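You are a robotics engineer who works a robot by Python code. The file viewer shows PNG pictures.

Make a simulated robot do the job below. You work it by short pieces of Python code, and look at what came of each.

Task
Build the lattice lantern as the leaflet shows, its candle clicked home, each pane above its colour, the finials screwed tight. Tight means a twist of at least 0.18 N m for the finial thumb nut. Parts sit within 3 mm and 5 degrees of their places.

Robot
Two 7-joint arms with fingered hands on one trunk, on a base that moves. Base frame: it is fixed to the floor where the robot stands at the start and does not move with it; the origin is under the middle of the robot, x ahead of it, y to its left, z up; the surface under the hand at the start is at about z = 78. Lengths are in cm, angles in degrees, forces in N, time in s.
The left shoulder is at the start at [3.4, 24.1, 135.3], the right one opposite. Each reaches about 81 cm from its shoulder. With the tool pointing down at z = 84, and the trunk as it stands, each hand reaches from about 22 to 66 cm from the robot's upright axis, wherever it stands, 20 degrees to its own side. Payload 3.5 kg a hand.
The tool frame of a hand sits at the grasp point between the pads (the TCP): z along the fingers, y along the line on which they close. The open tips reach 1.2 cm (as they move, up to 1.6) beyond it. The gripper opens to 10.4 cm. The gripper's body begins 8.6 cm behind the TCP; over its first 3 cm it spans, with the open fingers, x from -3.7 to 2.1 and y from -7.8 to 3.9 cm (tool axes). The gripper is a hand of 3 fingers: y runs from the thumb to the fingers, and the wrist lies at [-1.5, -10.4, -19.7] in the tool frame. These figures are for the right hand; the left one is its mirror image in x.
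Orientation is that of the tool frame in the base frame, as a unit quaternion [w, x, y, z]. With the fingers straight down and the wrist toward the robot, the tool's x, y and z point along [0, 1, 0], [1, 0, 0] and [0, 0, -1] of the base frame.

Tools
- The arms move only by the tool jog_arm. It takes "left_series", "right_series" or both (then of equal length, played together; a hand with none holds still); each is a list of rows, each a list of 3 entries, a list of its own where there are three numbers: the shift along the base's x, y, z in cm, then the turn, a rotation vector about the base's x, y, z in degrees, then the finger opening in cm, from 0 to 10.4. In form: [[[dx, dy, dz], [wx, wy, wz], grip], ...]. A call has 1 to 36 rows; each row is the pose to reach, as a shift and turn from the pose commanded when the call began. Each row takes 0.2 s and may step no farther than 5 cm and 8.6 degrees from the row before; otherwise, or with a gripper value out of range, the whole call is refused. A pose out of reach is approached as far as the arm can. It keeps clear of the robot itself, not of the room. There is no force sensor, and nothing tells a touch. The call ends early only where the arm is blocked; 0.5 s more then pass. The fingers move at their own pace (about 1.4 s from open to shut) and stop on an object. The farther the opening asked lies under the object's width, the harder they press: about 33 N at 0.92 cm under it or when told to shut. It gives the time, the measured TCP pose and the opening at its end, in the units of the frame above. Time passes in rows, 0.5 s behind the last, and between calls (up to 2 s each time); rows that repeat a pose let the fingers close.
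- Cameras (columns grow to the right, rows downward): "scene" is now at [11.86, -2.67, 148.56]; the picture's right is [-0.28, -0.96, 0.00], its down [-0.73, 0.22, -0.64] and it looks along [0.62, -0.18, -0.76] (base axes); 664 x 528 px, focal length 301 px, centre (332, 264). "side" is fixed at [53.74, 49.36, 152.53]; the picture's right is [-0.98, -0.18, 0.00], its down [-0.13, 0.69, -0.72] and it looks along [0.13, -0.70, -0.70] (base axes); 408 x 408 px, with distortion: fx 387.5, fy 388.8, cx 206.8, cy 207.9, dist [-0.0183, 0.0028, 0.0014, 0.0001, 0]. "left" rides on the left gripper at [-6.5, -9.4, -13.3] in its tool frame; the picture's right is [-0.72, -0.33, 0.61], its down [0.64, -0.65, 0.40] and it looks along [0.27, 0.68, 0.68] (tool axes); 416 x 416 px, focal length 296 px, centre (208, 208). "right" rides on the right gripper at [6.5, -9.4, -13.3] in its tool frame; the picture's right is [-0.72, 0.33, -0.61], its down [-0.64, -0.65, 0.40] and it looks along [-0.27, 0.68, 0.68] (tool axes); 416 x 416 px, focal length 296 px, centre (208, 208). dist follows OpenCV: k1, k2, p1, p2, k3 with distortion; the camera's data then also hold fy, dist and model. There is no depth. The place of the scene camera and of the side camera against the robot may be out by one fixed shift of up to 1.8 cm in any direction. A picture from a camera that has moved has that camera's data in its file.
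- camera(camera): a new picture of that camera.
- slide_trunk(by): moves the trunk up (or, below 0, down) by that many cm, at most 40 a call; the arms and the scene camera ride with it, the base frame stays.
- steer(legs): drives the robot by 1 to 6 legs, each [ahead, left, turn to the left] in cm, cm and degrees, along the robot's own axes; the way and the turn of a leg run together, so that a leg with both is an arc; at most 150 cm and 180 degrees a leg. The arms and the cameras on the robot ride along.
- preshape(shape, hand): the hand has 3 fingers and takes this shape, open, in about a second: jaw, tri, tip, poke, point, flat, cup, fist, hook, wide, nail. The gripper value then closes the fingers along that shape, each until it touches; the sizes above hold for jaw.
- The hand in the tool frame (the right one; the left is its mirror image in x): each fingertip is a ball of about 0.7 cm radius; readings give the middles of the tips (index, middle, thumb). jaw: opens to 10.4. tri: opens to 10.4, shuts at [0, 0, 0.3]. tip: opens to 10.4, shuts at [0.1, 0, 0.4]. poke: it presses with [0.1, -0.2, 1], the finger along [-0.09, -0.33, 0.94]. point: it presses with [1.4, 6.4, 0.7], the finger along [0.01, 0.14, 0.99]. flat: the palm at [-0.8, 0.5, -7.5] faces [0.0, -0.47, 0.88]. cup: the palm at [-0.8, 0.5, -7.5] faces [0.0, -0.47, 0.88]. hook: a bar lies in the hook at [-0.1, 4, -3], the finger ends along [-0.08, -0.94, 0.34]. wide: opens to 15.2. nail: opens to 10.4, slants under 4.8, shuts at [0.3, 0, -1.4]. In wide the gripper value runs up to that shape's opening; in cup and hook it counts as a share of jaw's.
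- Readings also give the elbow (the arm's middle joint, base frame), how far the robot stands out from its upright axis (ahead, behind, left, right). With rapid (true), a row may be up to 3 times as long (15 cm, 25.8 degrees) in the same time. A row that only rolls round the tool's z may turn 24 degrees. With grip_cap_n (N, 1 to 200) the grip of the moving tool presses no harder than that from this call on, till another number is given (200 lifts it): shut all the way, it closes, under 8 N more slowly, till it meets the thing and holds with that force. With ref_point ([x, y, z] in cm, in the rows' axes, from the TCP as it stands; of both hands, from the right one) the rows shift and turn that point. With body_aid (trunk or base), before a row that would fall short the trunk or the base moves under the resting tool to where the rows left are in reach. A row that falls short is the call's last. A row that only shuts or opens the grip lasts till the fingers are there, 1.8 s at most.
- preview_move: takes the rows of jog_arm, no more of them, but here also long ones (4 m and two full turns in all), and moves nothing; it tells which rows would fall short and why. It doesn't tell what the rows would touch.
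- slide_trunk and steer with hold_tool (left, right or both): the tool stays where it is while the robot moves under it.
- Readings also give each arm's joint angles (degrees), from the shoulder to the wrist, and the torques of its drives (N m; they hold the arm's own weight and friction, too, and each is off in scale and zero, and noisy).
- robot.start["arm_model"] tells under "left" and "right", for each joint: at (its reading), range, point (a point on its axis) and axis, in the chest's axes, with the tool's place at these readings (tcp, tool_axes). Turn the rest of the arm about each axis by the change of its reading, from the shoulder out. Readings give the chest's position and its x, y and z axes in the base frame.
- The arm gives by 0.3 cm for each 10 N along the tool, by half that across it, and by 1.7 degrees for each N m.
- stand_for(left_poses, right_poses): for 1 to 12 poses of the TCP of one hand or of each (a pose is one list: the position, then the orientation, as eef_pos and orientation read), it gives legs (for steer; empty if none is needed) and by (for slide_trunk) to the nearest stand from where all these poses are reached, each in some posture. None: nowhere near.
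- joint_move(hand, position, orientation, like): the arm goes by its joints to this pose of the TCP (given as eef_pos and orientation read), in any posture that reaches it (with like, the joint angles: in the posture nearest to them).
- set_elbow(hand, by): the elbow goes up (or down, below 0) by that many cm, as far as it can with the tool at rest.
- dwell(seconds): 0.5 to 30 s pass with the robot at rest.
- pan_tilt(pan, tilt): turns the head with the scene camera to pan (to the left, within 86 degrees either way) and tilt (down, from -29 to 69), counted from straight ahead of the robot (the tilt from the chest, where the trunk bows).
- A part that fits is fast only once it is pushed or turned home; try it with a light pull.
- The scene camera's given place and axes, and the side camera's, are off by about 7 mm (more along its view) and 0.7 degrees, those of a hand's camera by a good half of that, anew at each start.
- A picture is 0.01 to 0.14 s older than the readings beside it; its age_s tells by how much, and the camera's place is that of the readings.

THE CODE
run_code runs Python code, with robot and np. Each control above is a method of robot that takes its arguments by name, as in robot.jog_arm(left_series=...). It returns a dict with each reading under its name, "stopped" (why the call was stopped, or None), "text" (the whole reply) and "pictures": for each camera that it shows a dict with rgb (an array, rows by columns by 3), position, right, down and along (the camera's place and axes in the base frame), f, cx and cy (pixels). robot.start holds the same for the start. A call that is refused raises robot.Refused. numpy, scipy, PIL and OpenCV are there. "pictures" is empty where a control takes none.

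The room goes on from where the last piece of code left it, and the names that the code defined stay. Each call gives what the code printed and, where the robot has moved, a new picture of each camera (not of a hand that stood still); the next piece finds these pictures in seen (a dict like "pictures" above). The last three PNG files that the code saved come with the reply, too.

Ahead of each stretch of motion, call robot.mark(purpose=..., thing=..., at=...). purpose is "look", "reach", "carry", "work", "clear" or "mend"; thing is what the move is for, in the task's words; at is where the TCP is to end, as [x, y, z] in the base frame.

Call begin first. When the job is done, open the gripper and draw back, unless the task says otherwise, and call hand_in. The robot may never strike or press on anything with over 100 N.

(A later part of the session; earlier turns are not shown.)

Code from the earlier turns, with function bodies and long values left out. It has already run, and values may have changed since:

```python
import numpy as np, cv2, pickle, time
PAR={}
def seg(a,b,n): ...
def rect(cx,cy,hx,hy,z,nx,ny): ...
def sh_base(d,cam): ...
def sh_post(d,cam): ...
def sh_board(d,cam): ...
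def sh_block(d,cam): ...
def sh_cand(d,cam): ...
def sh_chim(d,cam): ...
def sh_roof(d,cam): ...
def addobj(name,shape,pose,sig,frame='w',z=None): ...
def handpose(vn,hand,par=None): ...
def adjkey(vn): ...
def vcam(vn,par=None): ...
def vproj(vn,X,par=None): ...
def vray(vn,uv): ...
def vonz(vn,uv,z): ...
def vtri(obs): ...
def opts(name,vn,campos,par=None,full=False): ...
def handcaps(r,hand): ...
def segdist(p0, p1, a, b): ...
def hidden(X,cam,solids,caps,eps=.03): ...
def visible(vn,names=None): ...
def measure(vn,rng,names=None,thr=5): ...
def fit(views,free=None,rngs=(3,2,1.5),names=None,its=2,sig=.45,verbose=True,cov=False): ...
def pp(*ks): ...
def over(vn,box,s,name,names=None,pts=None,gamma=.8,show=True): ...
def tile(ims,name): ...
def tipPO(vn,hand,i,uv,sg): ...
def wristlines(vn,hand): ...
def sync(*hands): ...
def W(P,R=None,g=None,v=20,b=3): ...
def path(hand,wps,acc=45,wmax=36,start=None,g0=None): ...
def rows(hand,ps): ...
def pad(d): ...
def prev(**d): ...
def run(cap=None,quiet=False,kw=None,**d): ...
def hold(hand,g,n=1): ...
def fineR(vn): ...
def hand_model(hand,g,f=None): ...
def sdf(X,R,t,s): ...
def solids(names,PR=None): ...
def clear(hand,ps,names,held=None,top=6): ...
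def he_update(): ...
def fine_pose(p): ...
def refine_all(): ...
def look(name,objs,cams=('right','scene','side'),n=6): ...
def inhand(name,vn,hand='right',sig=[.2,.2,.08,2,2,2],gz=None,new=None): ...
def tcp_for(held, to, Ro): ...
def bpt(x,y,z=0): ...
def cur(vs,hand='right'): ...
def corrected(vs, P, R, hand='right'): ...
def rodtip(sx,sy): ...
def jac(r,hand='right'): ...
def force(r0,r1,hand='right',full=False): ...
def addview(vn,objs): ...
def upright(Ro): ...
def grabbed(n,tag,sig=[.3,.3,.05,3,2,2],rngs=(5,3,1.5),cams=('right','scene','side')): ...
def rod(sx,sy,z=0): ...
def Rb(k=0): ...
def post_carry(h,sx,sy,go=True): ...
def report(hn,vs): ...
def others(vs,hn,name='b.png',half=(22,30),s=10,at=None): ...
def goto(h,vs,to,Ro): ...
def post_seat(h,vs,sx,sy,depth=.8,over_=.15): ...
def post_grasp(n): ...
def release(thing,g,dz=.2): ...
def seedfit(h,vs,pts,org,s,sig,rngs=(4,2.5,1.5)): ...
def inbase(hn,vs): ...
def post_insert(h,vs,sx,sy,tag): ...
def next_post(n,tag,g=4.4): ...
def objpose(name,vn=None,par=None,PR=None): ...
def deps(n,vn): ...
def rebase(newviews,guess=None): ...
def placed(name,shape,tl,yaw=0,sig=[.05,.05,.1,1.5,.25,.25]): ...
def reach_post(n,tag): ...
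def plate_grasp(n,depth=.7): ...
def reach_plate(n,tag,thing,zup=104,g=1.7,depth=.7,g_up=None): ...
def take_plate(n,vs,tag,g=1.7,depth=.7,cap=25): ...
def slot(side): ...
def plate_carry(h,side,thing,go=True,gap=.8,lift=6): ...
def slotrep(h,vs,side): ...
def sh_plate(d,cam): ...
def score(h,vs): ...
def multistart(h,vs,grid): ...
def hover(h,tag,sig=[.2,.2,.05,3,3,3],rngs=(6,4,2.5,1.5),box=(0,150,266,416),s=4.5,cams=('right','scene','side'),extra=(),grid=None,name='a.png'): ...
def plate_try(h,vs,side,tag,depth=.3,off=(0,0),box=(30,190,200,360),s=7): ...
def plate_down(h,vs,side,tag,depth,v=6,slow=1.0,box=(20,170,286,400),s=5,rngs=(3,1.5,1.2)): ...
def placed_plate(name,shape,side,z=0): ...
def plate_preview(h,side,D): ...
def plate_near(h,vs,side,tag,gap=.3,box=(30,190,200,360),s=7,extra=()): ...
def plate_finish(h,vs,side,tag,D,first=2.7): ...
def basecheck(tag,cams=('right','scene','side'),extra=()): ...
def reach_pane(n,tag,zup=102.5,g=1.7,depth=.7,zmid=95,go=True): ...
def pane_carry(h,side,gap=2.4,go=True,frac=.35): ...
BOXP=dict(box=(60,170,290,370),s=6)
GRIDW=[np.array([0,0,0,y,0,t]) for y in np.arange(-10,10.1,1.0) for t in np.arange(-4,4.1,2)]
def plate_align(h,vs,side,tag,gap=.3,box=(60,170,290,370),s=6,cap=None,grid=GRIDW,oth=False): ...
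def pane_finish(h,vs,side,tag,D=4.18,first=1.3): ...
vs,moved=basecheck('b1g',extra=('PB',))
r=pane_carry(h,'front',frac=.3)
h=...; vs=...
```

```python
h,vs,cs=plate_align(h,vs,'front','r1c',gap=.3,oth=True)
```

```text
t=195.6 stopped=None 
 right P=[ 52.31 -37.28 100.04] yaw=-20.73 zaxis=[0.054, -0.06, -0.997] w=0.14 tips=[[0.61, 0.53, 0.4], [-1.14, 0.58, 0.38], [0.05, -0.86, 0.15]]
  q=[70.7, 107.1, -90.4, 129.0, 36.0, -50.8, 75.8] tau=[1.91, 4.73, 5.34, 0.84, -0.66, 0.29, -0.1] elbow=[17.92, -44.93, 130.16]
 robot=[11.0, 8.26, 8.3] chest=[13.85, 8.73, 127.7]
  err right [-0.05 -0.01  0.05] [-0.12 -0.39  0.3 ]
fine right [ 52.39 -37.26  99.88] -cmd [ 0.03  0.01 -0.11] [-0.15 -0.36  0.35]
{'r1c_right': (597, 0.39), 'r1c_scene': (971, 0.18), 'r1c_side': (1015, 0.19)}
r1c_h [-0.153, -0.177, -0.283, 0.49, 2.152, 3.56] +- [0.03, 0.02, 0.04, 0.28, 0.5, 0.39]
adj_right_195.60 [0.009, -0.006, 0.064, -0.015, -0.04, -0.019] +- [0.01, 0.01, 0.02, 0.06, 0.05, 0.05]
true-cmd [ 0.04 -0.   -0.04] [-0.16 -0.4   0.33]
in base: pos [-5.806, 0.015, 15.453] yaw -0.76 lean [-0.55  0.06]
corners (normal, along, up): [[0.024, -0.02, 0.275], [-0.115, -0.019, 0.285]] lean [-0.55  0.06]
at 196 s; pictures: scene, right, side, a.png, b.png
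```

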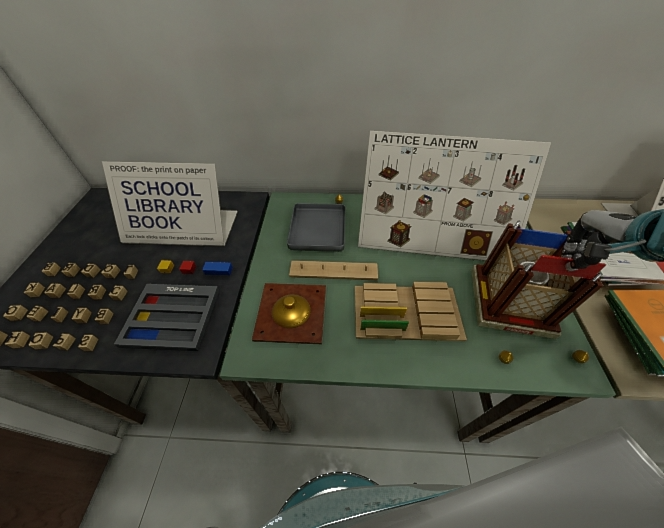

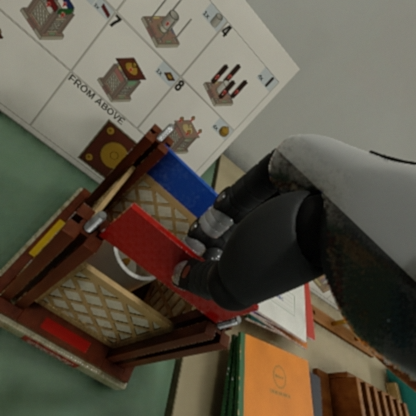

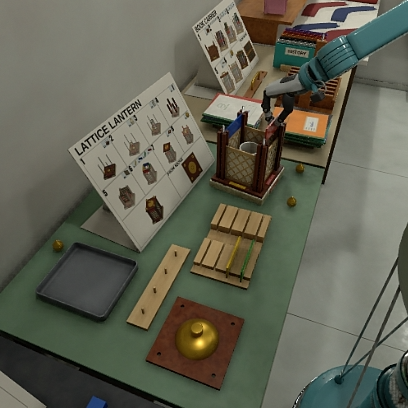

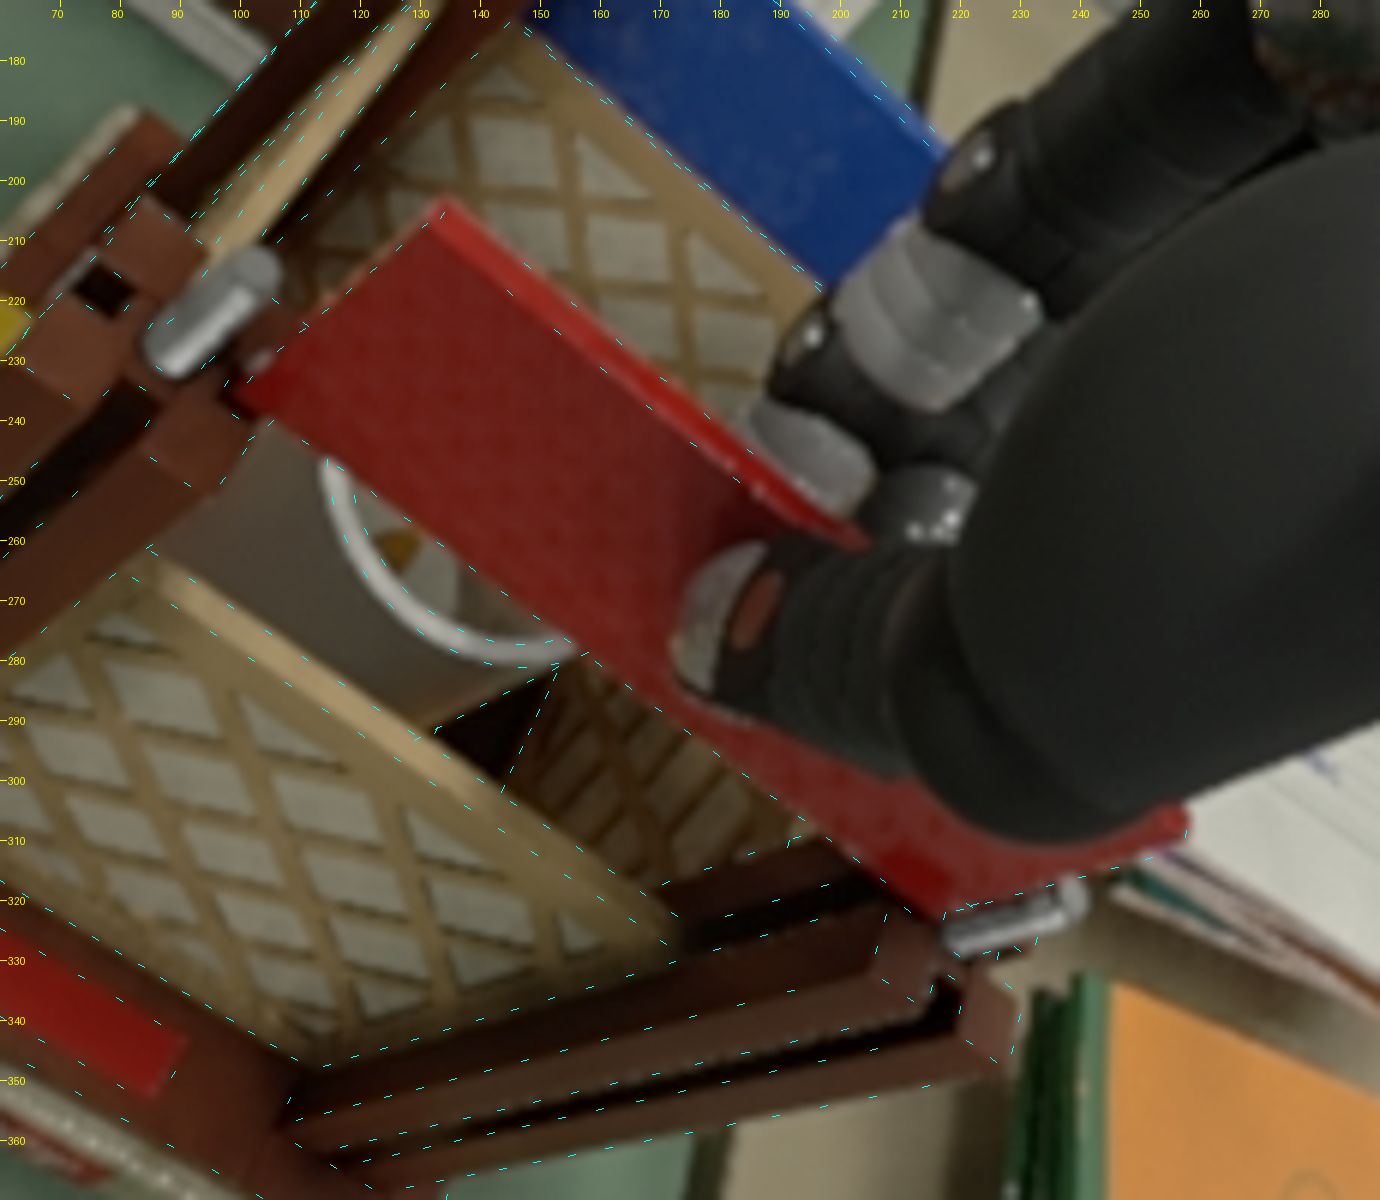

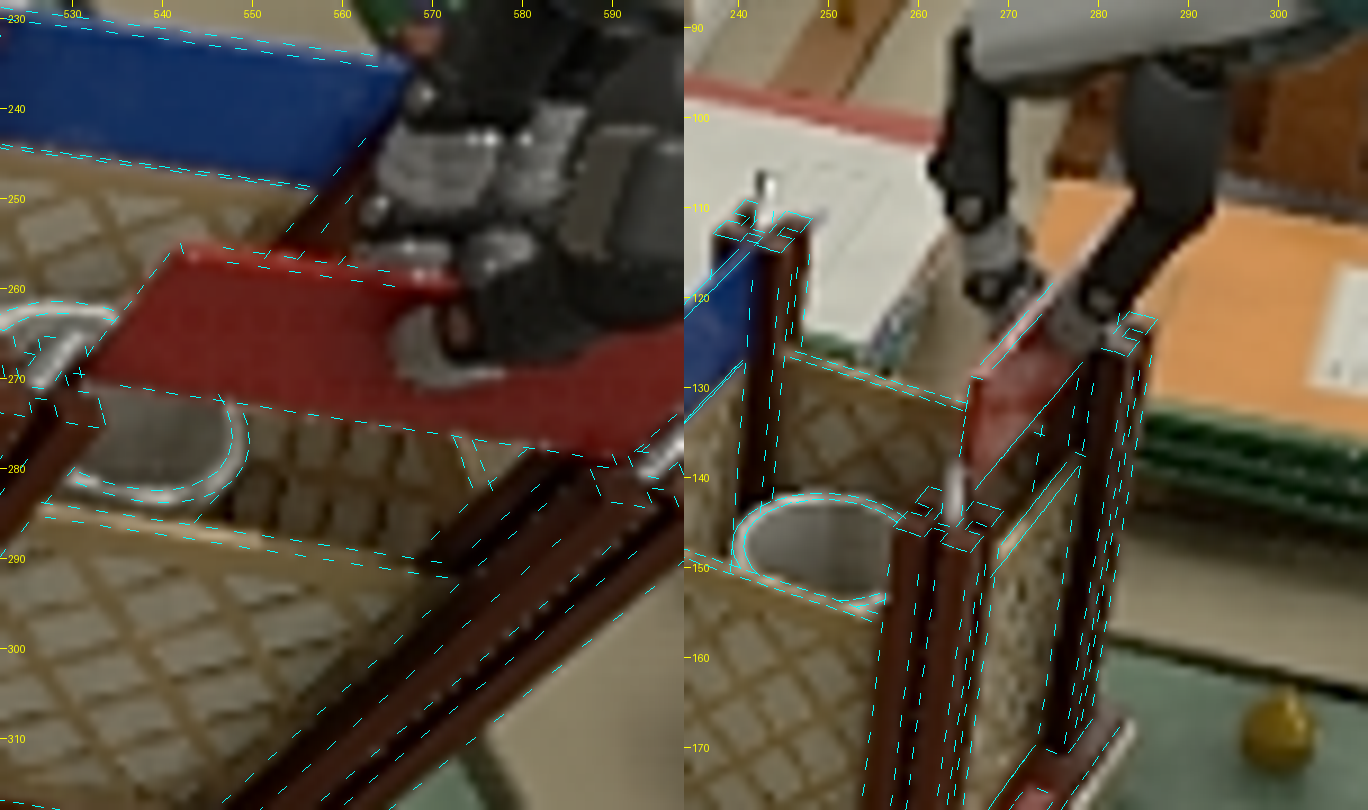

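```python
PAR[h][:]=(PAR['r1b_h']+2*PAR['r1c_h'])/3
h,vs,cs=plate_try(h,vs,'front','r1d',depth=.35,**BOXP)
if cs[:,2].max()<-.2 and np.abs(cs[:,0]).max()<.15: h,vs,cs=pane_finish(h,vs,'front','r1',D=4.12)
```

```text
t=196.6 stopped=None 
 right P=[ 52.35 -37.24  99.37] yaw=-20.80 zaxis=[0.046, -0.06, -0.997] w=0.14 tips=[[0.61, 0.53, 0.4], [-1.14, 0.58, 0.38], [0.05, -0.86, 0.15]]
  q=[70.3, 106.3, -91.0, 128.2, 35.6, -50.5, 76.2] tau=[2.36, 4.67, 5.83, 1.44, -0.6, 0.18, -0.17] elbow=[18.14, -45.15, 129.9]
 robot=[11.0, 8.26, 8.3] chest=[13.85, 8.72, 127.7]
  err right [-0.07  0.03  0.01] [-0.34 -0.35 -0.21]
F [-2.34  0.59  3.05]
fine right [ 52.43 -37.47  99.16] -cmd [ 0.02 -0.19 -0.2 ] [-0.39 -0.21 -0.14]
{'r1d_right': (598, 0.42), 'r1d_scene': (954, 0.18), 'r1d_side': (1005, 0.18)}
r1d_h [-0.161, -0.182, -0.274, 0.513, 2.229, 3.753] +- [0.03, 0.03, 0.05, 0.32, 0.5, 0.41]
adj_right_196.60 [0.018, 0.145, 0.083, -0.026, -0.008, -0.022] +- [0.01, 0.01, 0.02, 0.06, 0.05, 0.05]
true-cmd [ 0.03 -0.05 -0.12] [-0.41 -0.22 -0.17]
in base: pos [-5.786, -0.028, 14.763] yaw -0.80 lean [0.16 0.2 ]
corners (normal, along, up): [[0.047, -0.064, -0.429], [-0.098, -0.063, -0.393]] lean [0.16 0.2 ]
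t=197.3 stopped=None 
 right P=[ 52.42 -37.23  98.51] yaw=-19.67 zaxis=[0.047, -0.05, -0.998] w=0.13 tips=[[0.61, 0.53, 0.4], [-1.14, 0.58, 0.38], [0.15, -0.93, 0.21]]
  q=[69.7, 105.8, -92.2, 127.4, 34.2, -48.2, 76.7] tau=[2.27, 4.76, 5.48, 1.41, -0.58, 0.23, -0.1] elbow=[18.37, -45.37, 129.91]
 robot=[11.0, 8.26, 8.3] chest=[13.85, 8.72, 127.7]
  err right [-0.03 -0.    0.04] [ 0.07 -0.13  0.12]
F [ 0.45  0.08 -0.91]
fine right [ 52.3  -37.17  98.43] -cmd [-0.14  0.05 -0.04] [-0.07 -0.07  0.03]
{'r1e_right': (554, 0.43), 'r1e_scene': (945, 0.19), 'r1e_side': (993, 0.18)}
r1e_h [-0.158, -0.133, -0.277, -0.358, 2.485, 3.727] +- [0.04, 0.03, 0.06, 0.39, 0.62, 0.44]
adj_right_197.30 [0.155, -0.053, 0.053, 0.014, -0.056, 0.173] +- [0.01, 0.01, 0.02, 0.06, 0.05, 0.05]
true-cmd [ 0.01 -0.    0.01] [-0.05 -0.12  0.2 ]
in base: pos [-5.803, 0.157, 13.994] yaw -0.47 lean [ 0.15 -0.62]
corners (normal, along, up): [[0.001, 0.121, -1.125], [-0.085, 0.122, -1.234]] lean [ 0.15 -0.62]
t=198.9 stopped=None 
 right P=[ 52.32 -37.26  95.48] yaw=-19.24 zaxis=[0.049, -0.058, -0.997] w=0.10 tips=[[0.61, 0.53, 0.4], [-1.1, 0.45, 0.43], [0.15, -0.93, 0.21]]
  q=[68.1, 102.8, -96.6, 124.7, 26.6, -45.9, 82.6] tau=[1.46, 4.63, 3.92, 1.34, -0.24, 0.16, -0.18] elbow=[19.9, -44.89, 129.03]
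 robot=[11.0, 8.26, 8.3] chest=[13.82, 8.74, 127.71]
  err right [-0.13  0.06  0.05] [ 0.19 -0.25  0.04]
F [-0.7   0.08 -3.28]
fine right [ 52.32 -37.36  95.46] -cmd [-0.13 -0.04  0.03] [ 0.2  -0.21 -0.02]
{'r1f_right': (499, 0.38), 'r1f_scene': (885, 0.18), 'r1f_side': (953, 0.18)}
r1f_h [-0.144, -0.146, -0.245, -0.914, 2.385, 3.851] +- [0.05, 0.08, 0.07, 0.61, 0.82, 0.5]
adj_right_198.90 [0.15, 0.052, -0.024, -0.082, 0.074, 0.105] +- [0.01, 0.01, 0.01, 0.06, 0.05, 0.05]
true-cmd [0.02 0.01 0.01] [ 0.12 -0.14  0.08]
in base: pos [-5.753, 0.044, 10.986] yaw -0.66 lean [ 0.14 -0.11]
corners (normal, along, up): [[0.068, 0.009, -4.178], [-0.052, 0.009, -4.196]] lean [ 0.14 -0.11]
at 199 s; pictures: scene, right, side, a.png, b.png
```

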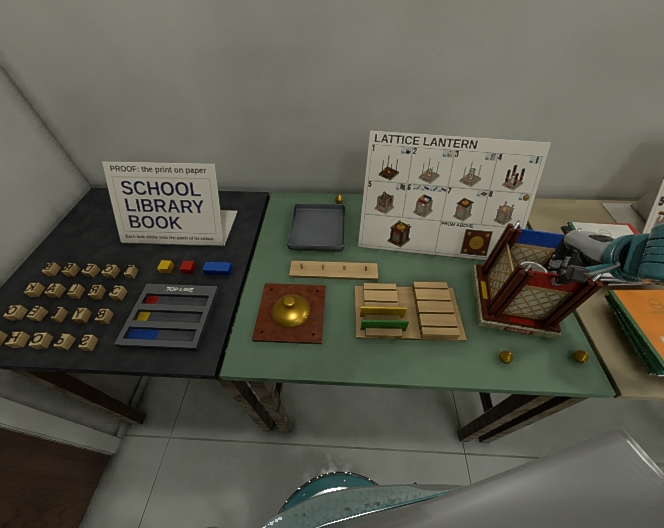

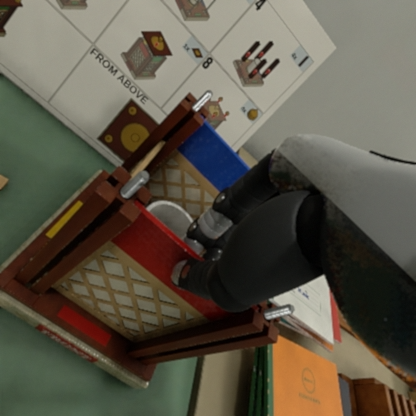

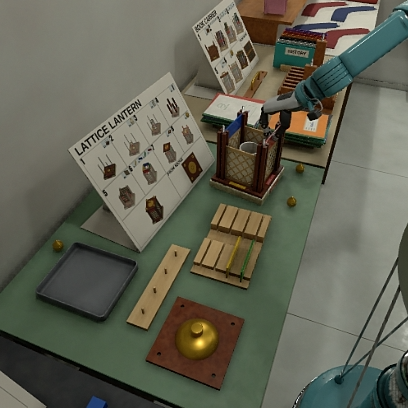

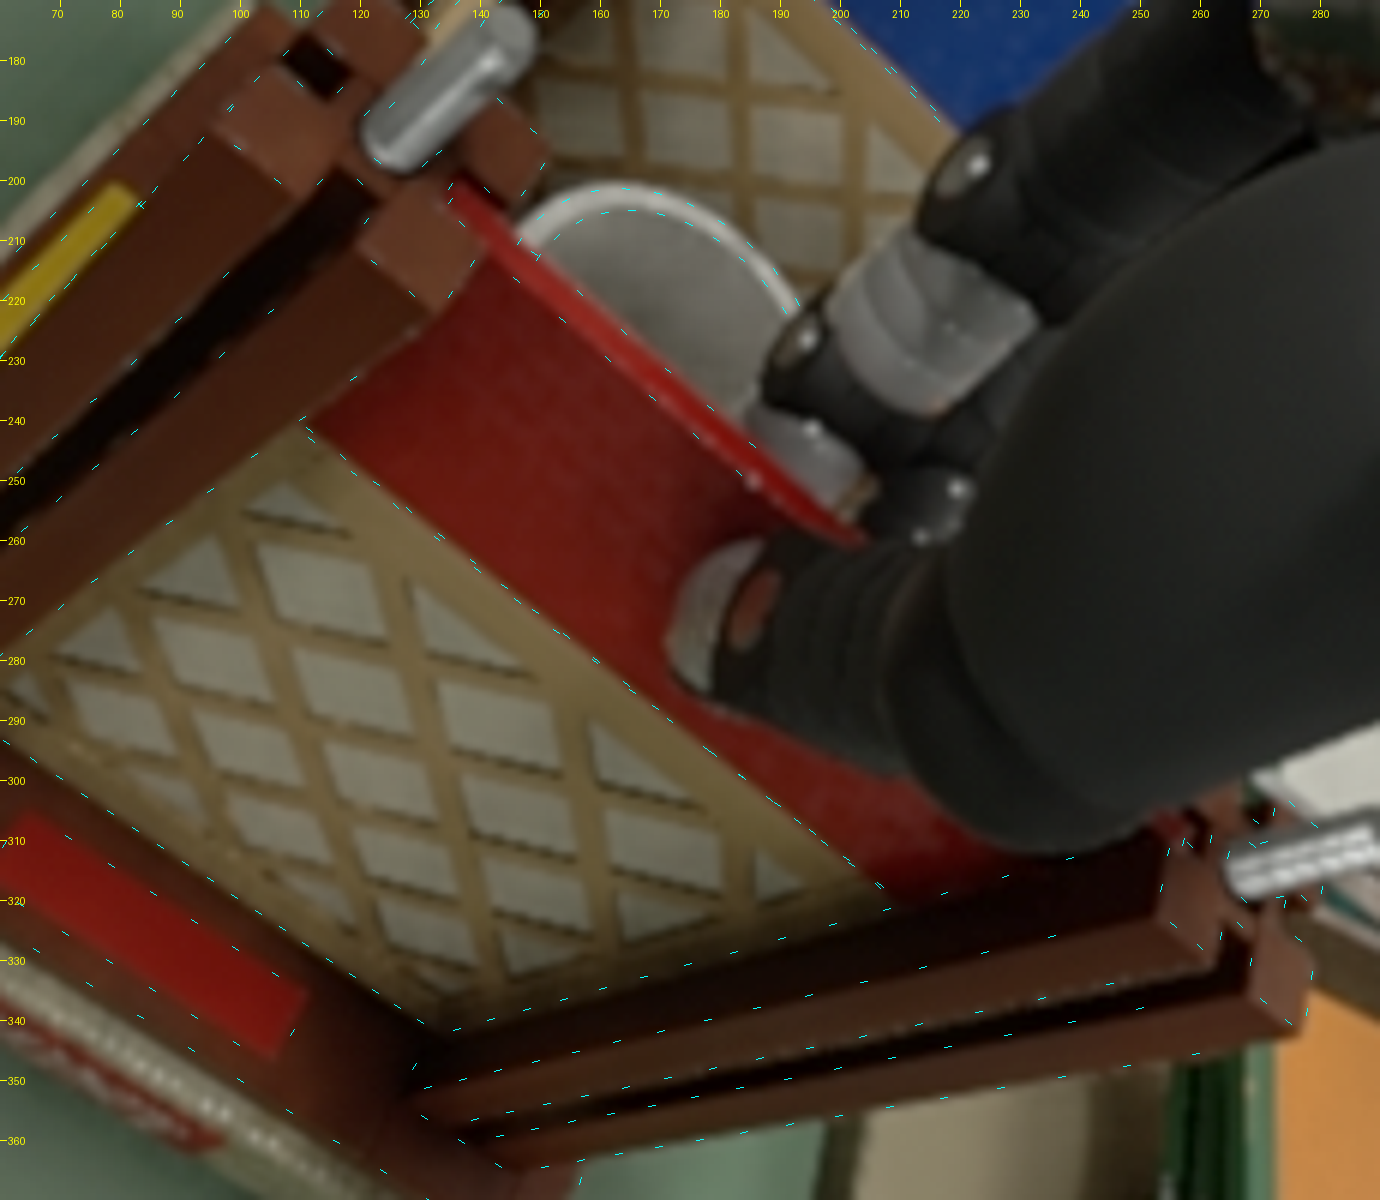

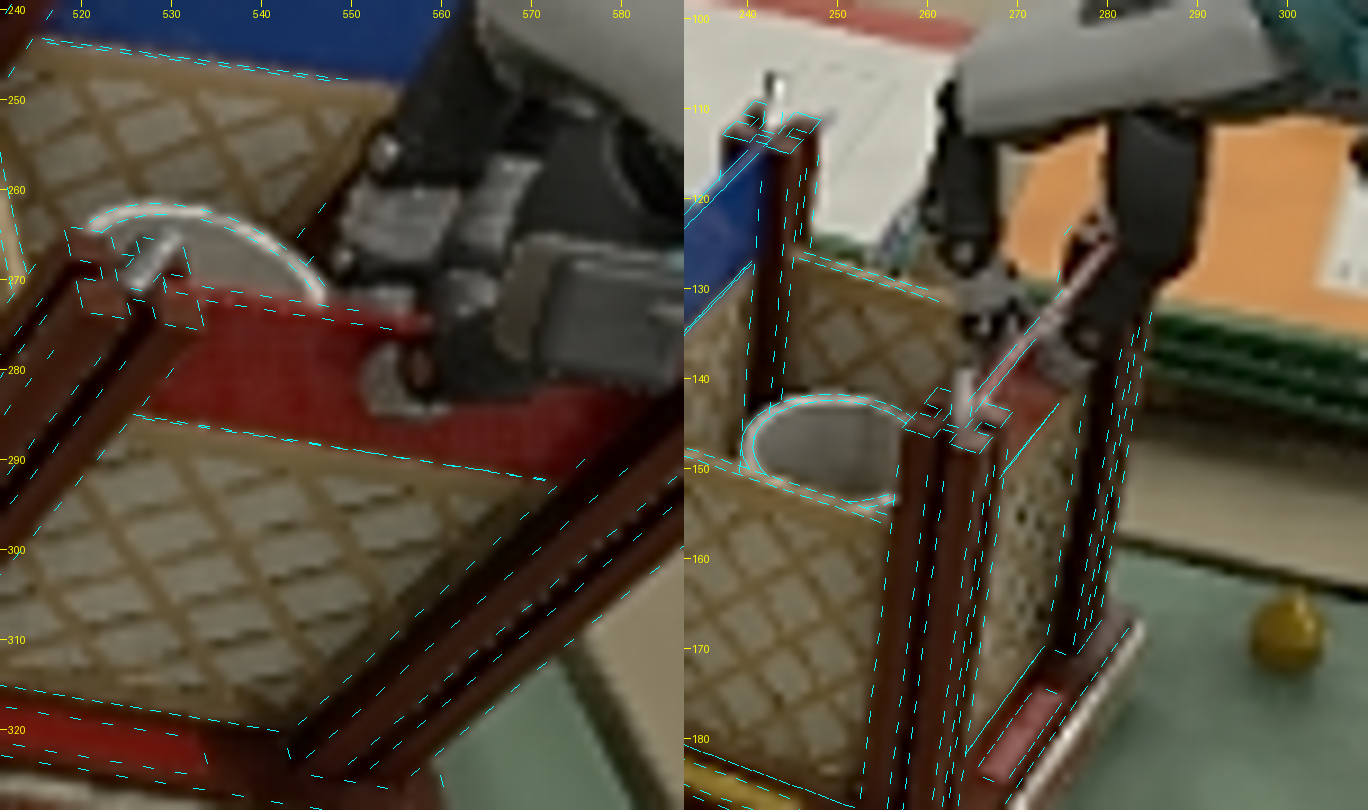

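```python
placed_plate('PF','pane','front',11.02); release('pane',1.7,dz=.05); vs,moved=basecheck('r1g',extra=('PF',))
if not moved: vs=reach_pane('pY','y1a')
```

```text
fine right [ 52.32 -37.35  95.44] -cmd [-0.13 -0.04 -0.04] [ 0.21 -0.12 -0.01]
base shift [-0.05 -0.03 -0.11]
PF [-5.773, 0.003, 11.025, -0.144, 0.015, -0.115] +- [0.04, 0.05, 0.05, 0.31, 0.19, 0.27]
clear: [('PF', (0.4, 'thumb', 1)), ('pY', (1.25, 'thumb', 13)), ('pG', (1.45, 'thumb', 13)), ('Q_FR', (3.0, 'fing', 1)), ('LF', (3.0, 'thumb', 1)), ('base', (3.02, 'fing', 4))]
13 rows: every row is in reach
right fingertips at the last pose, as now bent (base frame): [[59.4, -7.0, 84.1], [59.1, -8.8, 84.1], [56.2, -7.1, 84.2]]
t=203.5 stopped=None 
 right P=[57.53 -7.32 84.53] yaw=-9.66 zaxis=[0.002, 0.004, -1.0] w=1.55 tips=[[0.72, 1.63, 0.45], [-1.15, 1.6, 0.4], [0.0, -1.64, 0.26]]
  q=[58.1, 47.7, -92.9, 112.7, 16.1, -75.8, 99.3] tau=[9.03, 2.68, 5.04, 3.05, -0.81, -0.02, -0.14] elbow=[39.97, -32.31, 113.92]
 robot=[11.0, 8.26, 8.3] chest=[13.88, 8.67, 127.42]
  err right [-0.28 -0.02  0.01] [ 0.24 -0.1  -0.08]
fine right [57.75 -7.46 84.51] -cmd [-0.06 -0.15 -0.01] [ 0.12 -0.21  0.13]
{'y1a0_right': (188, 0.22), 'y1a0_scene': (318, 0.16), 'y1a0_side': (933, 0.19)}
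pY [57.747, -7.372, 0.0, -9.741, 0.0, 0.044] +- [0.03, 0.02, 0.0, 0.28, 0.0, 0.57]
true-cmd [-0.1  -0.12 -0.03]
at 203 s; pictures: scene, right, side, a.png
```

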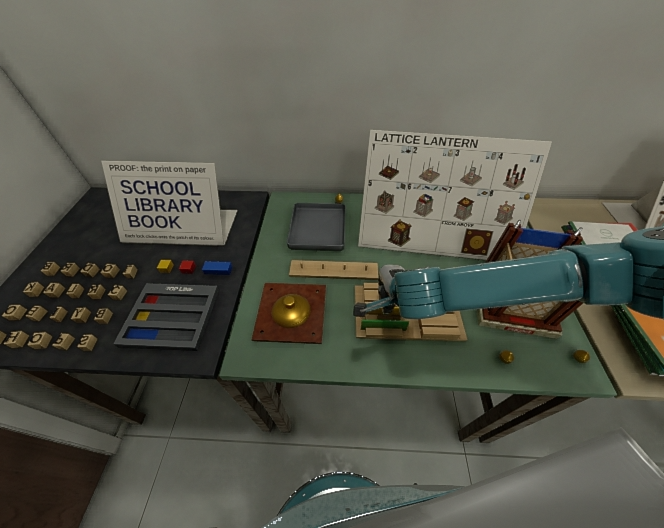

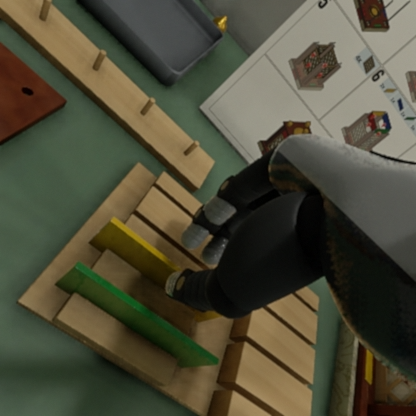

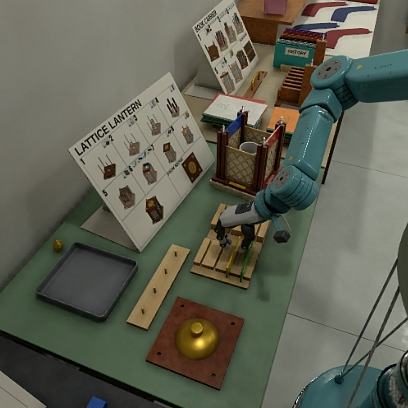

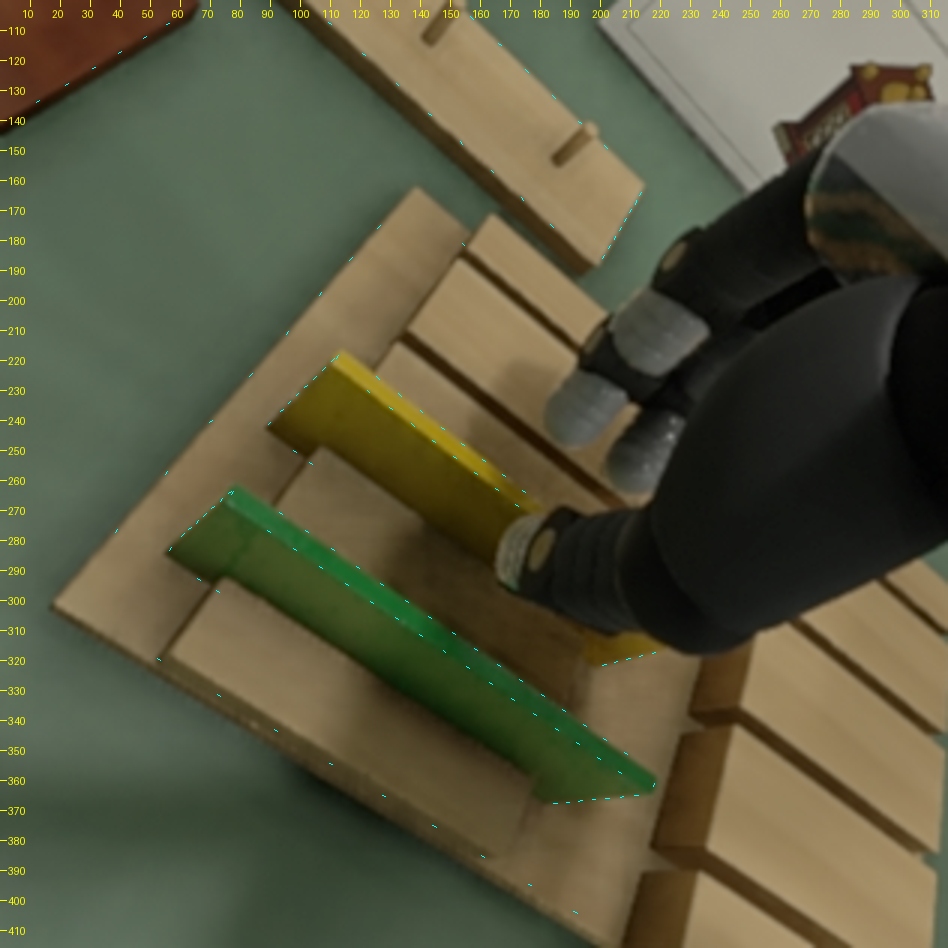

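```python
h,vs=take_plate('pY',vs,'y1a',depth=.8,cap=10); PAR[h][3:6]=[0,1,3.5]
r=pane_carry(h,'left',frac=.4)
if r is not None:
    h,vs=hover(h,'y1b',sig=[.2,.2,.05,6,1.5,4],rngs=(3,2,1.5,1.2),grid=GRIDW,**BOXP)
    slotrep(h,vs,'left')
```

```text
t=205.9 stopped=None 
 right P=[57.88 -7.26 82.18] yaw=-9.98 zaxis=[0.002, 0.001, -1.0] w=0.00 tips=[[0.56, 0.64, 0.39], [-1.13, 0.65, 0.35], [-0.04, -0.61, 0.28]]
  q=[55.8, 45.7, -93.1, 108.3, 14.0, -73.4, 100.3] tau=[9.52, 2.63, 5.36, 2.8, -0.84, -0.05, -0.14] elbow=[39.65, -31.89, 112.69]
 robot=[11.0, 8.26, 8.3] chest=[13.88, 8.68, 127.42]
  err right [-0.04 -0.12 -0.07] [ 0.21 -0.27 -0.16]
fine right [57.98 -7.36 82.16] -cmd [ 0.05 -0.22 -0.09] [ 0.3  -0.28 -0.19]
{'y1a_right': (159, 0.22), 'y1a_scene': (369, 0.19), 'y1a_side': (950, 0.19)}
pYh [-0.2, -0.134, -0.31, 1.203, -0.715, -0.231] +- [0.03, 0.02, 0.05, 0.42, 0.65, 1.25]
adj_right_205.90 [-0.029, 0.06, 0.015, -0.032, 0.017, -0.044] +- [0.01, 0.01, 0.02, 0.05, 0.06, 0.05]
true-cmd [ 0.02 -0.16 -0.08]
clear: [('blkP*', (-0.7, 'held', 1)), ('rack*', (0.58, 'held', 1)), ('base*', (0.62, 'held', 15)), ('table*', (1.06, 'held', 1)), ('blkP', (1.37, 'fing', 1)), ('pG', (1.63, 'thumb', 1))]
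18 rows: every row is in reach
right fingertips at the last pose, as now bent (base frame): [[59.2, -33.0, 95.1], [60.8, -33.5, 95.1], [59.3, -34.4, 95.1]]
t=209.3 stopped=None 
 right P=[ 59.64 -33.73 102.12] yaw=70.23 zaxis=[0.042, 0.056, -0.998] w=0.00 tips=[[0.62, 0.54, 0.52], [-1.13, 0.65, 0.35], [-0.04, -0.61, 0.28]]
  q=[75.9, 83.9, -81.0, 78.2, 130.6, -67.6, -80.2] tau=[6.5, 4.88, 5.95, 1.14, 0.38, 0.18, -0.09] elbow=[28.98, -43.34, 125.76]
 robot=[11.0, 8.26, 8.3] chest=[13.89, 8.67, 127.44]
  err right [ 0.04 -0.06 -0.  ] [ 0.23 -0.29 -0.25]
fine right [ 59.6  -33.84 102.08] -cmd [-0.01 -0.18 -0.04] [ 0.28 -0.17 -0.18]
{'y1b_right': (631, 0.28), 'y1b_scene': (989, 0.19), 'y1b_side': (932, 0.18)}
y1b_h [-0.001, -0.205, -0.329, 1.967, -1.248, 4.337] +- [0.02, 0.02, 0.02, 0.24, 0.4, 0.38]
adj_right_209.30 [-0.059, 0.005, -0.003, 0.077, -0.038, -0.021] +- [0.01, 0.01, 0.02, 0.03, 0.05, 0.03]
true-cmd [-0.06 -0.17 -0.04] [ 0.35 -0.21 -0.2 ]
in base: pos [0.234, 5.823, 17.513] yaw 91.61 lean [-2.47  0.4 ]
corners (normal, along, up): [[-0.153, -0.211, 2.139], [0.145, -0.197, 2.573]] lean [0.4  2.47]
at 209 s; pictures: scene, right, side, a.png
```

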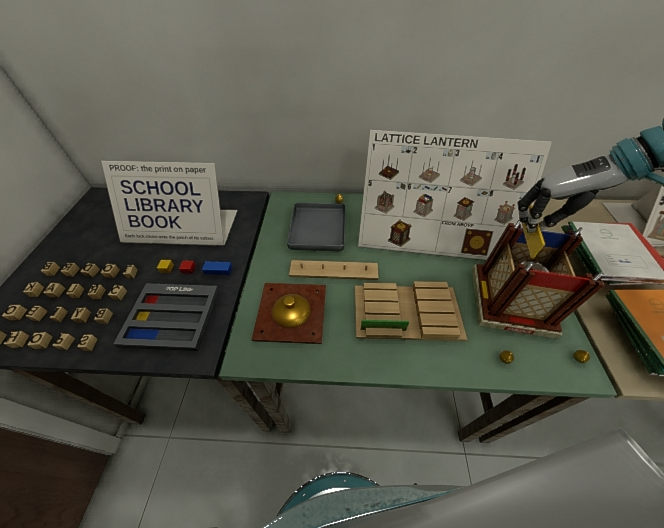

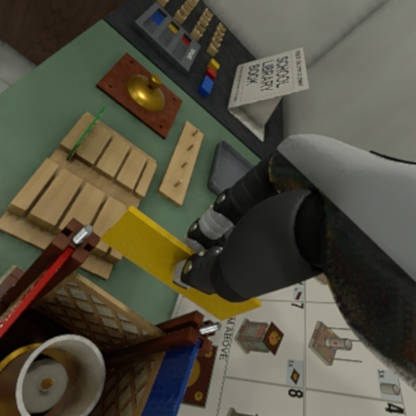

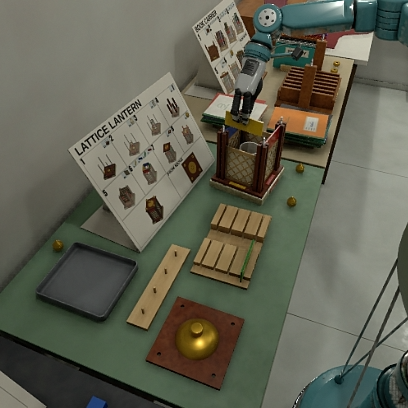

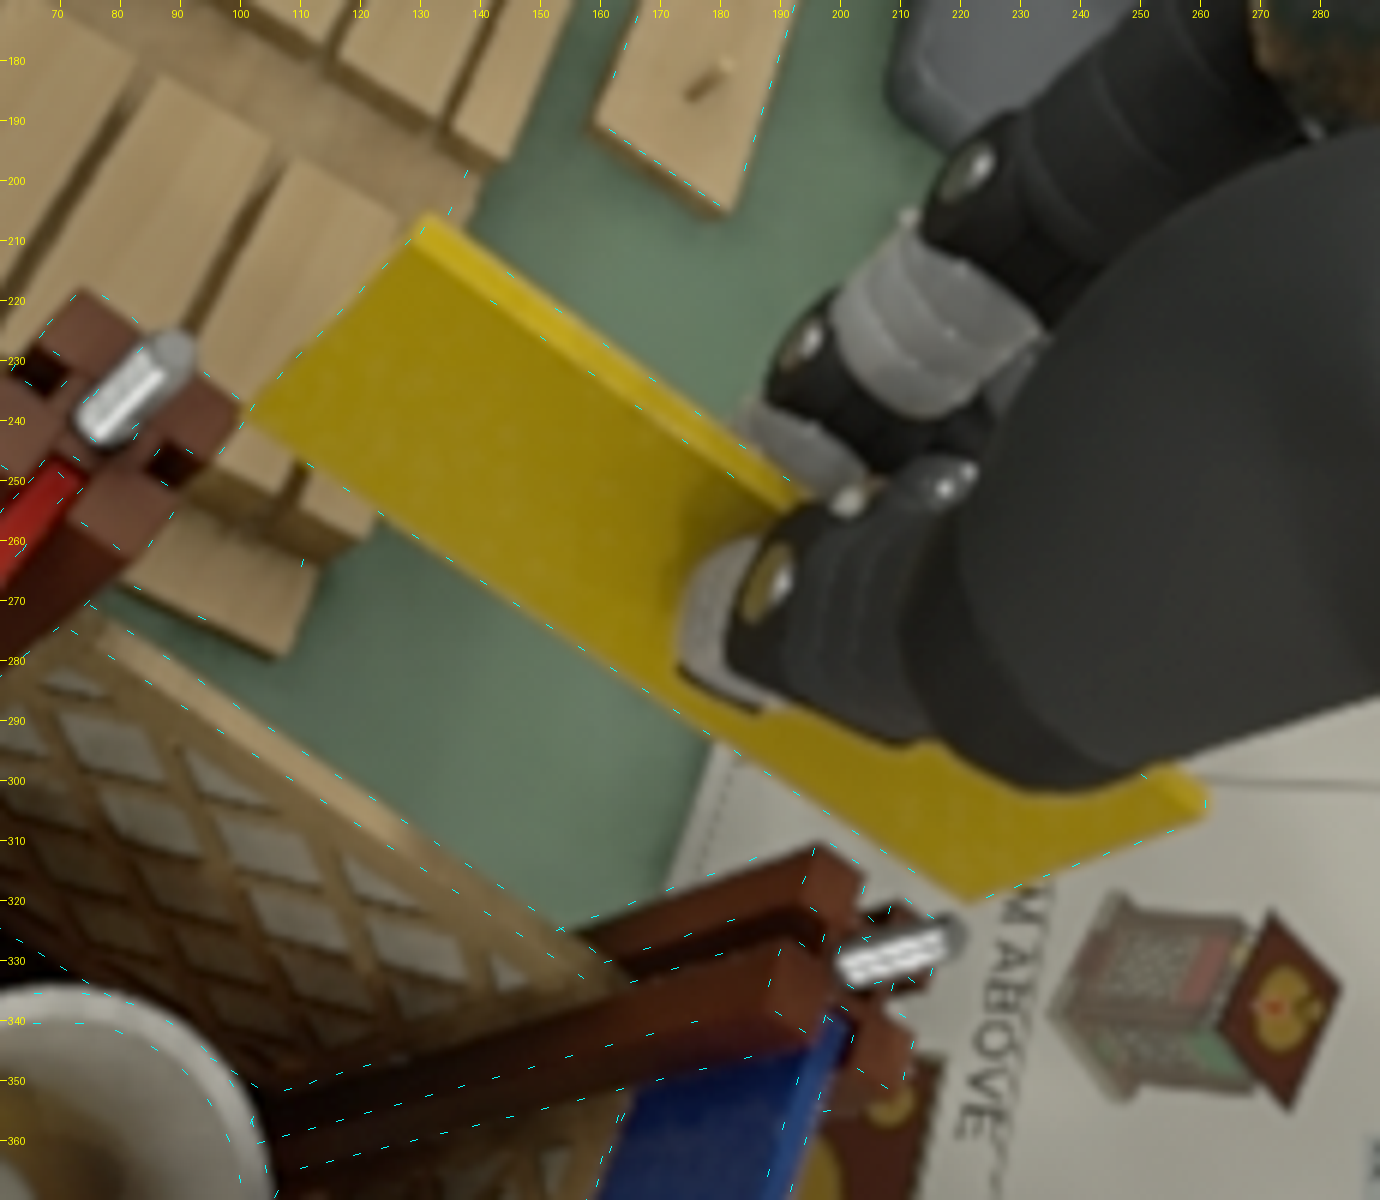

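```python
h,vs,cs=plate_align(h,vs,'left','y1c',gap=.3)
```

```text
t=210.6 stopped=None 
 right P=[ 59.63 -33.84 100.21] yaw=68.72 zaxis=[-0.002, 0.076, -0.997] w=0.00 tips=[[0.62, 0.54, 0.52], [-1.13, 0.65, 0.35], [-0.04, -0.61, 0.28]]
  q=[73.6, 81.8, -81.7, 74.8, 132.4, -67.4, -80.9] tau=[6.95, 5.0, 5.94, 0.62, 0.54, 0.13, -0.16] elbow=[29.95, -42.99, 125.12]
 robot=[11.0, 8.26, 8.3] chest=[13.88, 8.67, 127.44]
  err right [ 0.08 -0.18  0.13] [0.17 0.16 0.1 ]
fine right [ 59.67 -33.8  100.14] -cmd [ 0.13 -0.14  0.06] [0.25 0.1  0.19]
{'y1c_right': (622, 0.27), 'y1c_scene': (964, 0.19), 'y1c_side': (898, 0.18)}
y1c_h [0.012, -0.208, -0.336, 2.101, -1.434, 4.546] +- [0.02, 0.02, 0.02, 0.26, 0.43, 0.4]
adj_right_210.60 [-0.154, -0.003, 0.03, 0.043, -0.015, -0.033] +- [0.01, 0.01, 0.02, 0.03, 0.05, 0.03]
true-cmd [-0.03 -0.14  0.09] [0.29 0.09 0.16]
in base: pos [0.055, 5.86, 15.582] yaw 90.46 lean [0.07 0.35]
corners (normal, along, up): [[-0.012, -0.025, 0.431], [0.078, -0.024, 0.419]] lean [ 0.35 -0.07]
at 211 s; pictures: scene, right, side, a.png
```

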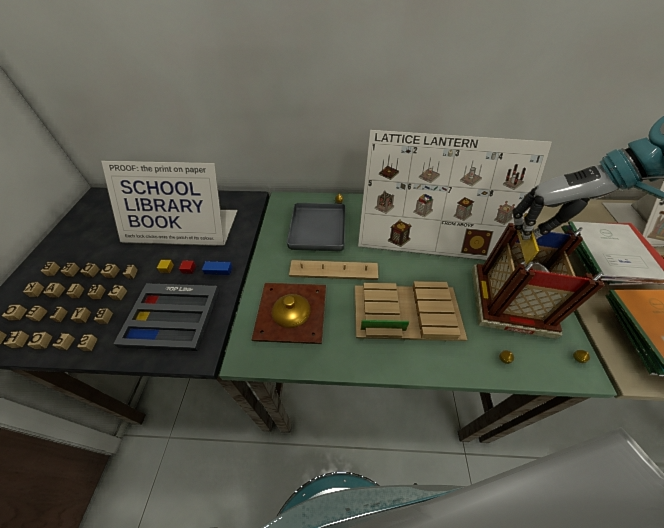

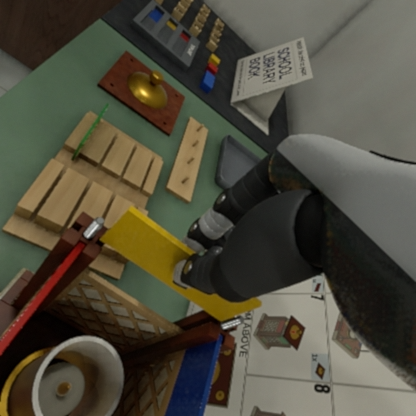

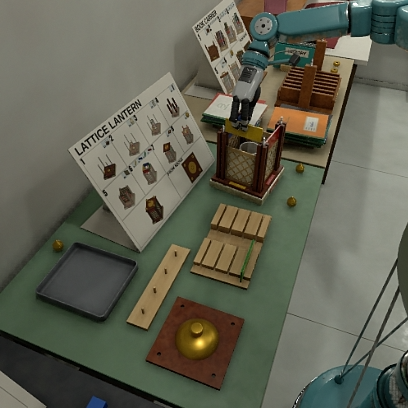

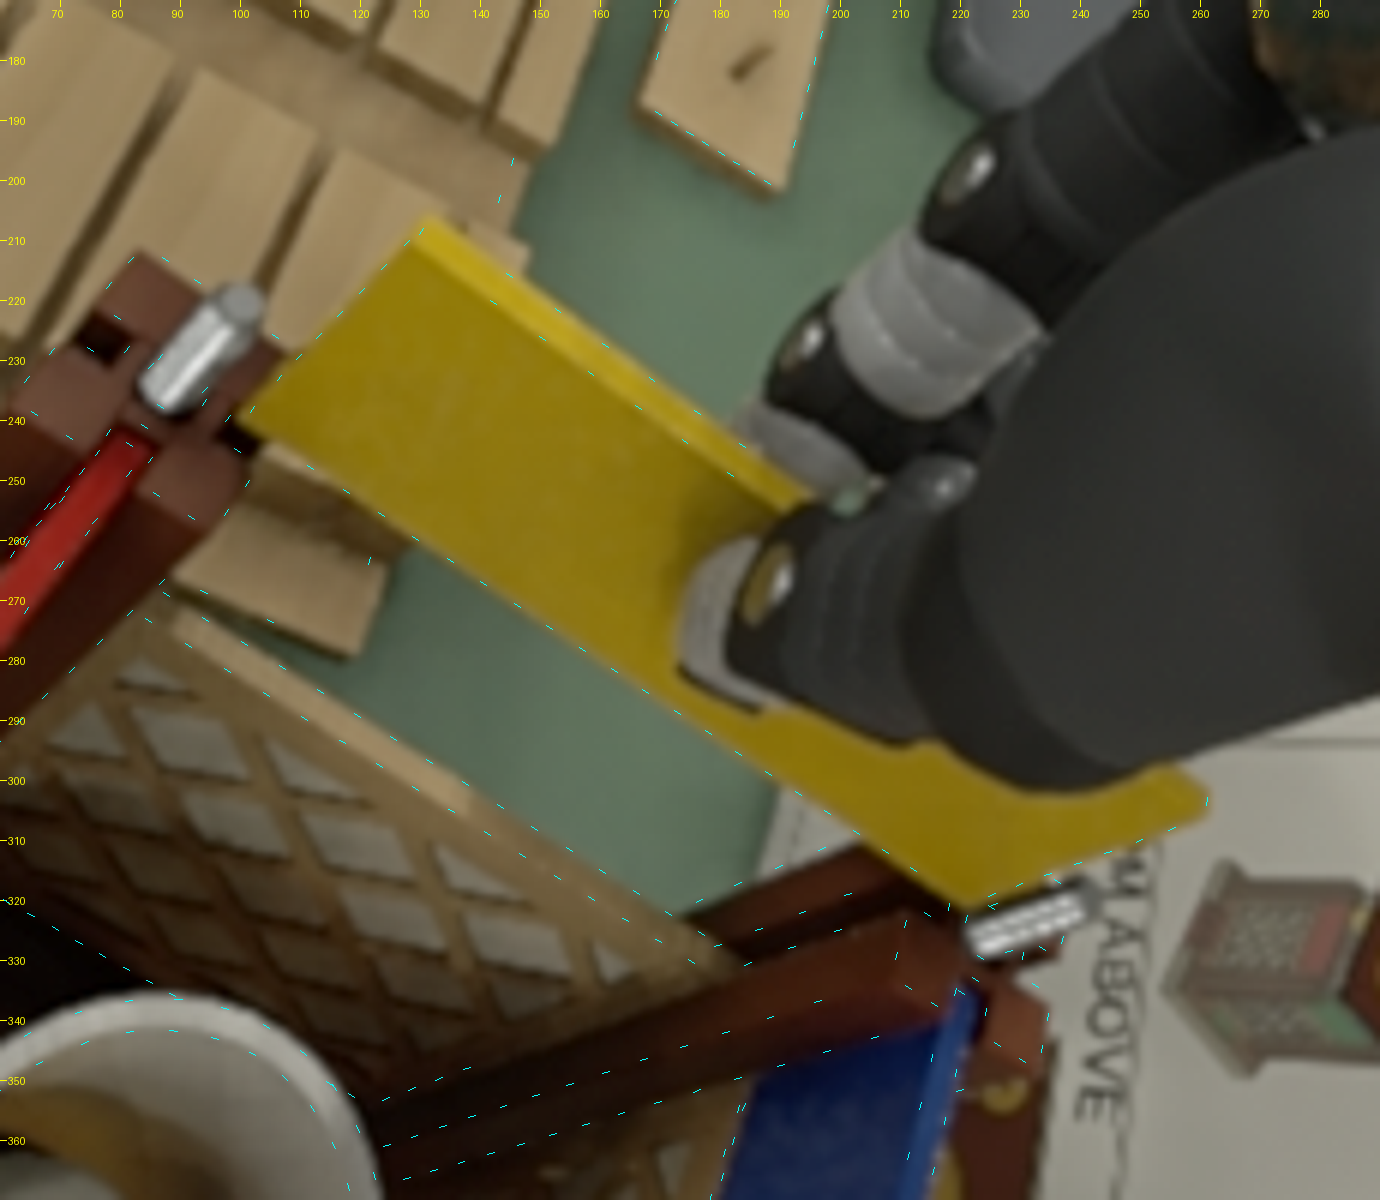

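```python
h,vs,cs=plate_try(h,vs,'left','y1d',depth=.35,**BOXP)
if cs[:,2].max()<-.2 and np.abs(cs[:,0]).max()<.15: h,vs,cs=pane_finish(h,vs,'left','y1',D=4.12)
```

```text
t=211.9 stopped=None 
 right P=[ 59.51 -33.81  99.22] yaw=68.25 zaxis=[0.008, 0.082, -0.997] w=0.00 tips=[[0.62, 0.54, 0.52], [-1.13, 0.65, 0.35], [0.09, -0.74, 0.41]]
  q=[72.1, 81.9, -81.9, 74.5, 133.9, -65.8, -82.5] tau=[7.06, 5.02, 5.69, 0.36, 0.57, 0.09, -0.21] elbow=[29.72, -43.22, 125.25]
 robot=[11.0, 8.26, 8.3] chest=[13.88, 8.67, 127.44]
  err right [ 0.01 -0.11 -0.08] [ 0.23 -0.17  0.12]
F [-0.14 -0.08  0.04]
fine right [ 59.57 -33.84  99.12] -cmd [ 0.06 -0.14 -0.18] [ 0.36 -0.14  0.24]
{'y1d_right': (612, 0.29), 'y1d_scene': (951, 0.18), 'y1d_side': (891, 0.18)}
y1d_h [-0.015, -0.165, -0.309, 1.437, -1.528, 4.406] +- [0.02, 0.02, 0.03, 0.25, 0.4, 0.37]
adj_right_211.90 [-0.078, -0.054, 0.092, 0.078, -0.077, -0.035] +- [0.01, 0.01, 0.02, 0.03, 0.05, 0.03]
true-cmd [-0.01 -0.19 -0.09] [ 0.44 -0.22  0.21]
in base: pos [0.03, 5.783, 14.655] yaw 89.33 lean [-0.28 -0.36]
corners (normal, along, up): [[0.01, -0.0, -0.526], [-0.1, 0.001, -0.478]] lean [-0.36  0.28]
t=212.5 stopped=None 
 right P=[ 59.48 -33.83  98.32] yaw=68.82 zaxis=[-0.004, 0.078, -0.997] w=0.00 tips=[[0.62, 0.54, 0.52], [-1.13, 0.65, 0.35], [0.09, -0.74, 0.41]]
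  q=[71.5, 81.0, -82.1, 73.5, 133.6, -65.9, -83.1] tau=[6.97, 5.2, 5.41, 0.36, 0.6, 0.14, -0.2] elbow=[30.29, -42.62, 124.67]
 robot=[11.0, 8.26, 8.3] chest=[13.87, 8.67, 127.44]
  err right [-0.06 -0.18 -0.18] [0.25 0.05 0.1 ]
F [ 0.12  0.09 -0.27]
fine right [ 59.59 -34.03  98.44] -cmd [ 0.05 -0.39 -0.06] [0.05 0.08 0.03]
{'y1e_right': (615, 0.29), 'y1e_scene': (933, 0.17), 'y1e_side': (870, 0.18)}
y1e_h [-0.019, -0.145, -0.31, 1.157, -1.438, 4.245] +- [0.02, 0.02, 0.03, 0.32, 0.44, 0.4]
adj_right_212.50 [-0.128, 0.158, 0.016, 0.178, -0.049, 0.05] +- [0.01, 0.01, 0.02, 0.03, 0.05, 0.03]
true-cmd [-0.08 -0.23 -0.05] [0.22 0.03 0.08]
in base: pos [-0.051, 5.757, 13.895] yaw 89.54 lean [0.27 0.13]
corners (normal, along, up): [[-0.035, 0.081, -1.238], [-0.107, 0.081, -1.285]] lean [ 0.13 -0.27]
t=213.8 stopped=None 
 right P=[ 59.59 -33.58  95.66] yaw=69.08 zaxis=[-0.0, 0.077, -0.997] w=0.00 tips=[[0.62, 0.54, 0.52], [-1.13, 0.65, 0.35], [0.09, -0.74, 0.41]]
  q=[67.7, 78.9, -82.6, 71.1, 135.7, -63.1, -87.2] tau=[6.22, 4.46, 4.6, 1.18, 0.31, 0.14, -0.15] elbow=[30.74, -42.2, 123.54]
 robot=[11.0, 8.26, 8.3] chest=[13.85, 8.66, 127.45]
  err right [-0.03  0.03  0.11] [ 0.17  0.11 -0.06]
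F [ 0.01  0.89 -3.1 ]
fine right [ 59.69 -33.7   95.5 ] -cmd [ 0.07 -0.09 -0.05] [ 0.16  0.02 -0.13]
{'y1f_right': (584, 0.26), 'y1f_scene': (882, 0.19), 'y1f_side': (822, 0.18)}
y1f_h [-0.029, -0.155, -0.306, 1.385, -1.676, 4.566] +- [0.02, 0.06, 0.03, 0.36, 0.53, 0.37]
adj_right_213.80 [-0.138, -0.027, 0.137, 0.039, 0.007, 0.116] +- [0.01, 0.01, 0.01, 0.02, 0.04, 0.02]
true-cmd [-0.07 -0.12  0.09] [ 0.2   0.02 -0.02]
in base: pos [0.024, 5.904, 11.079] yaw 90.07 lean [-0.27  0.34]
corners (normal, along, up): [[0.066, 0.007, -4.102], [0.088, 0.007, -4.054]] lean [0.34 0.27]
at 214 s; pictures: scene, right, side, a.png, b.png
```

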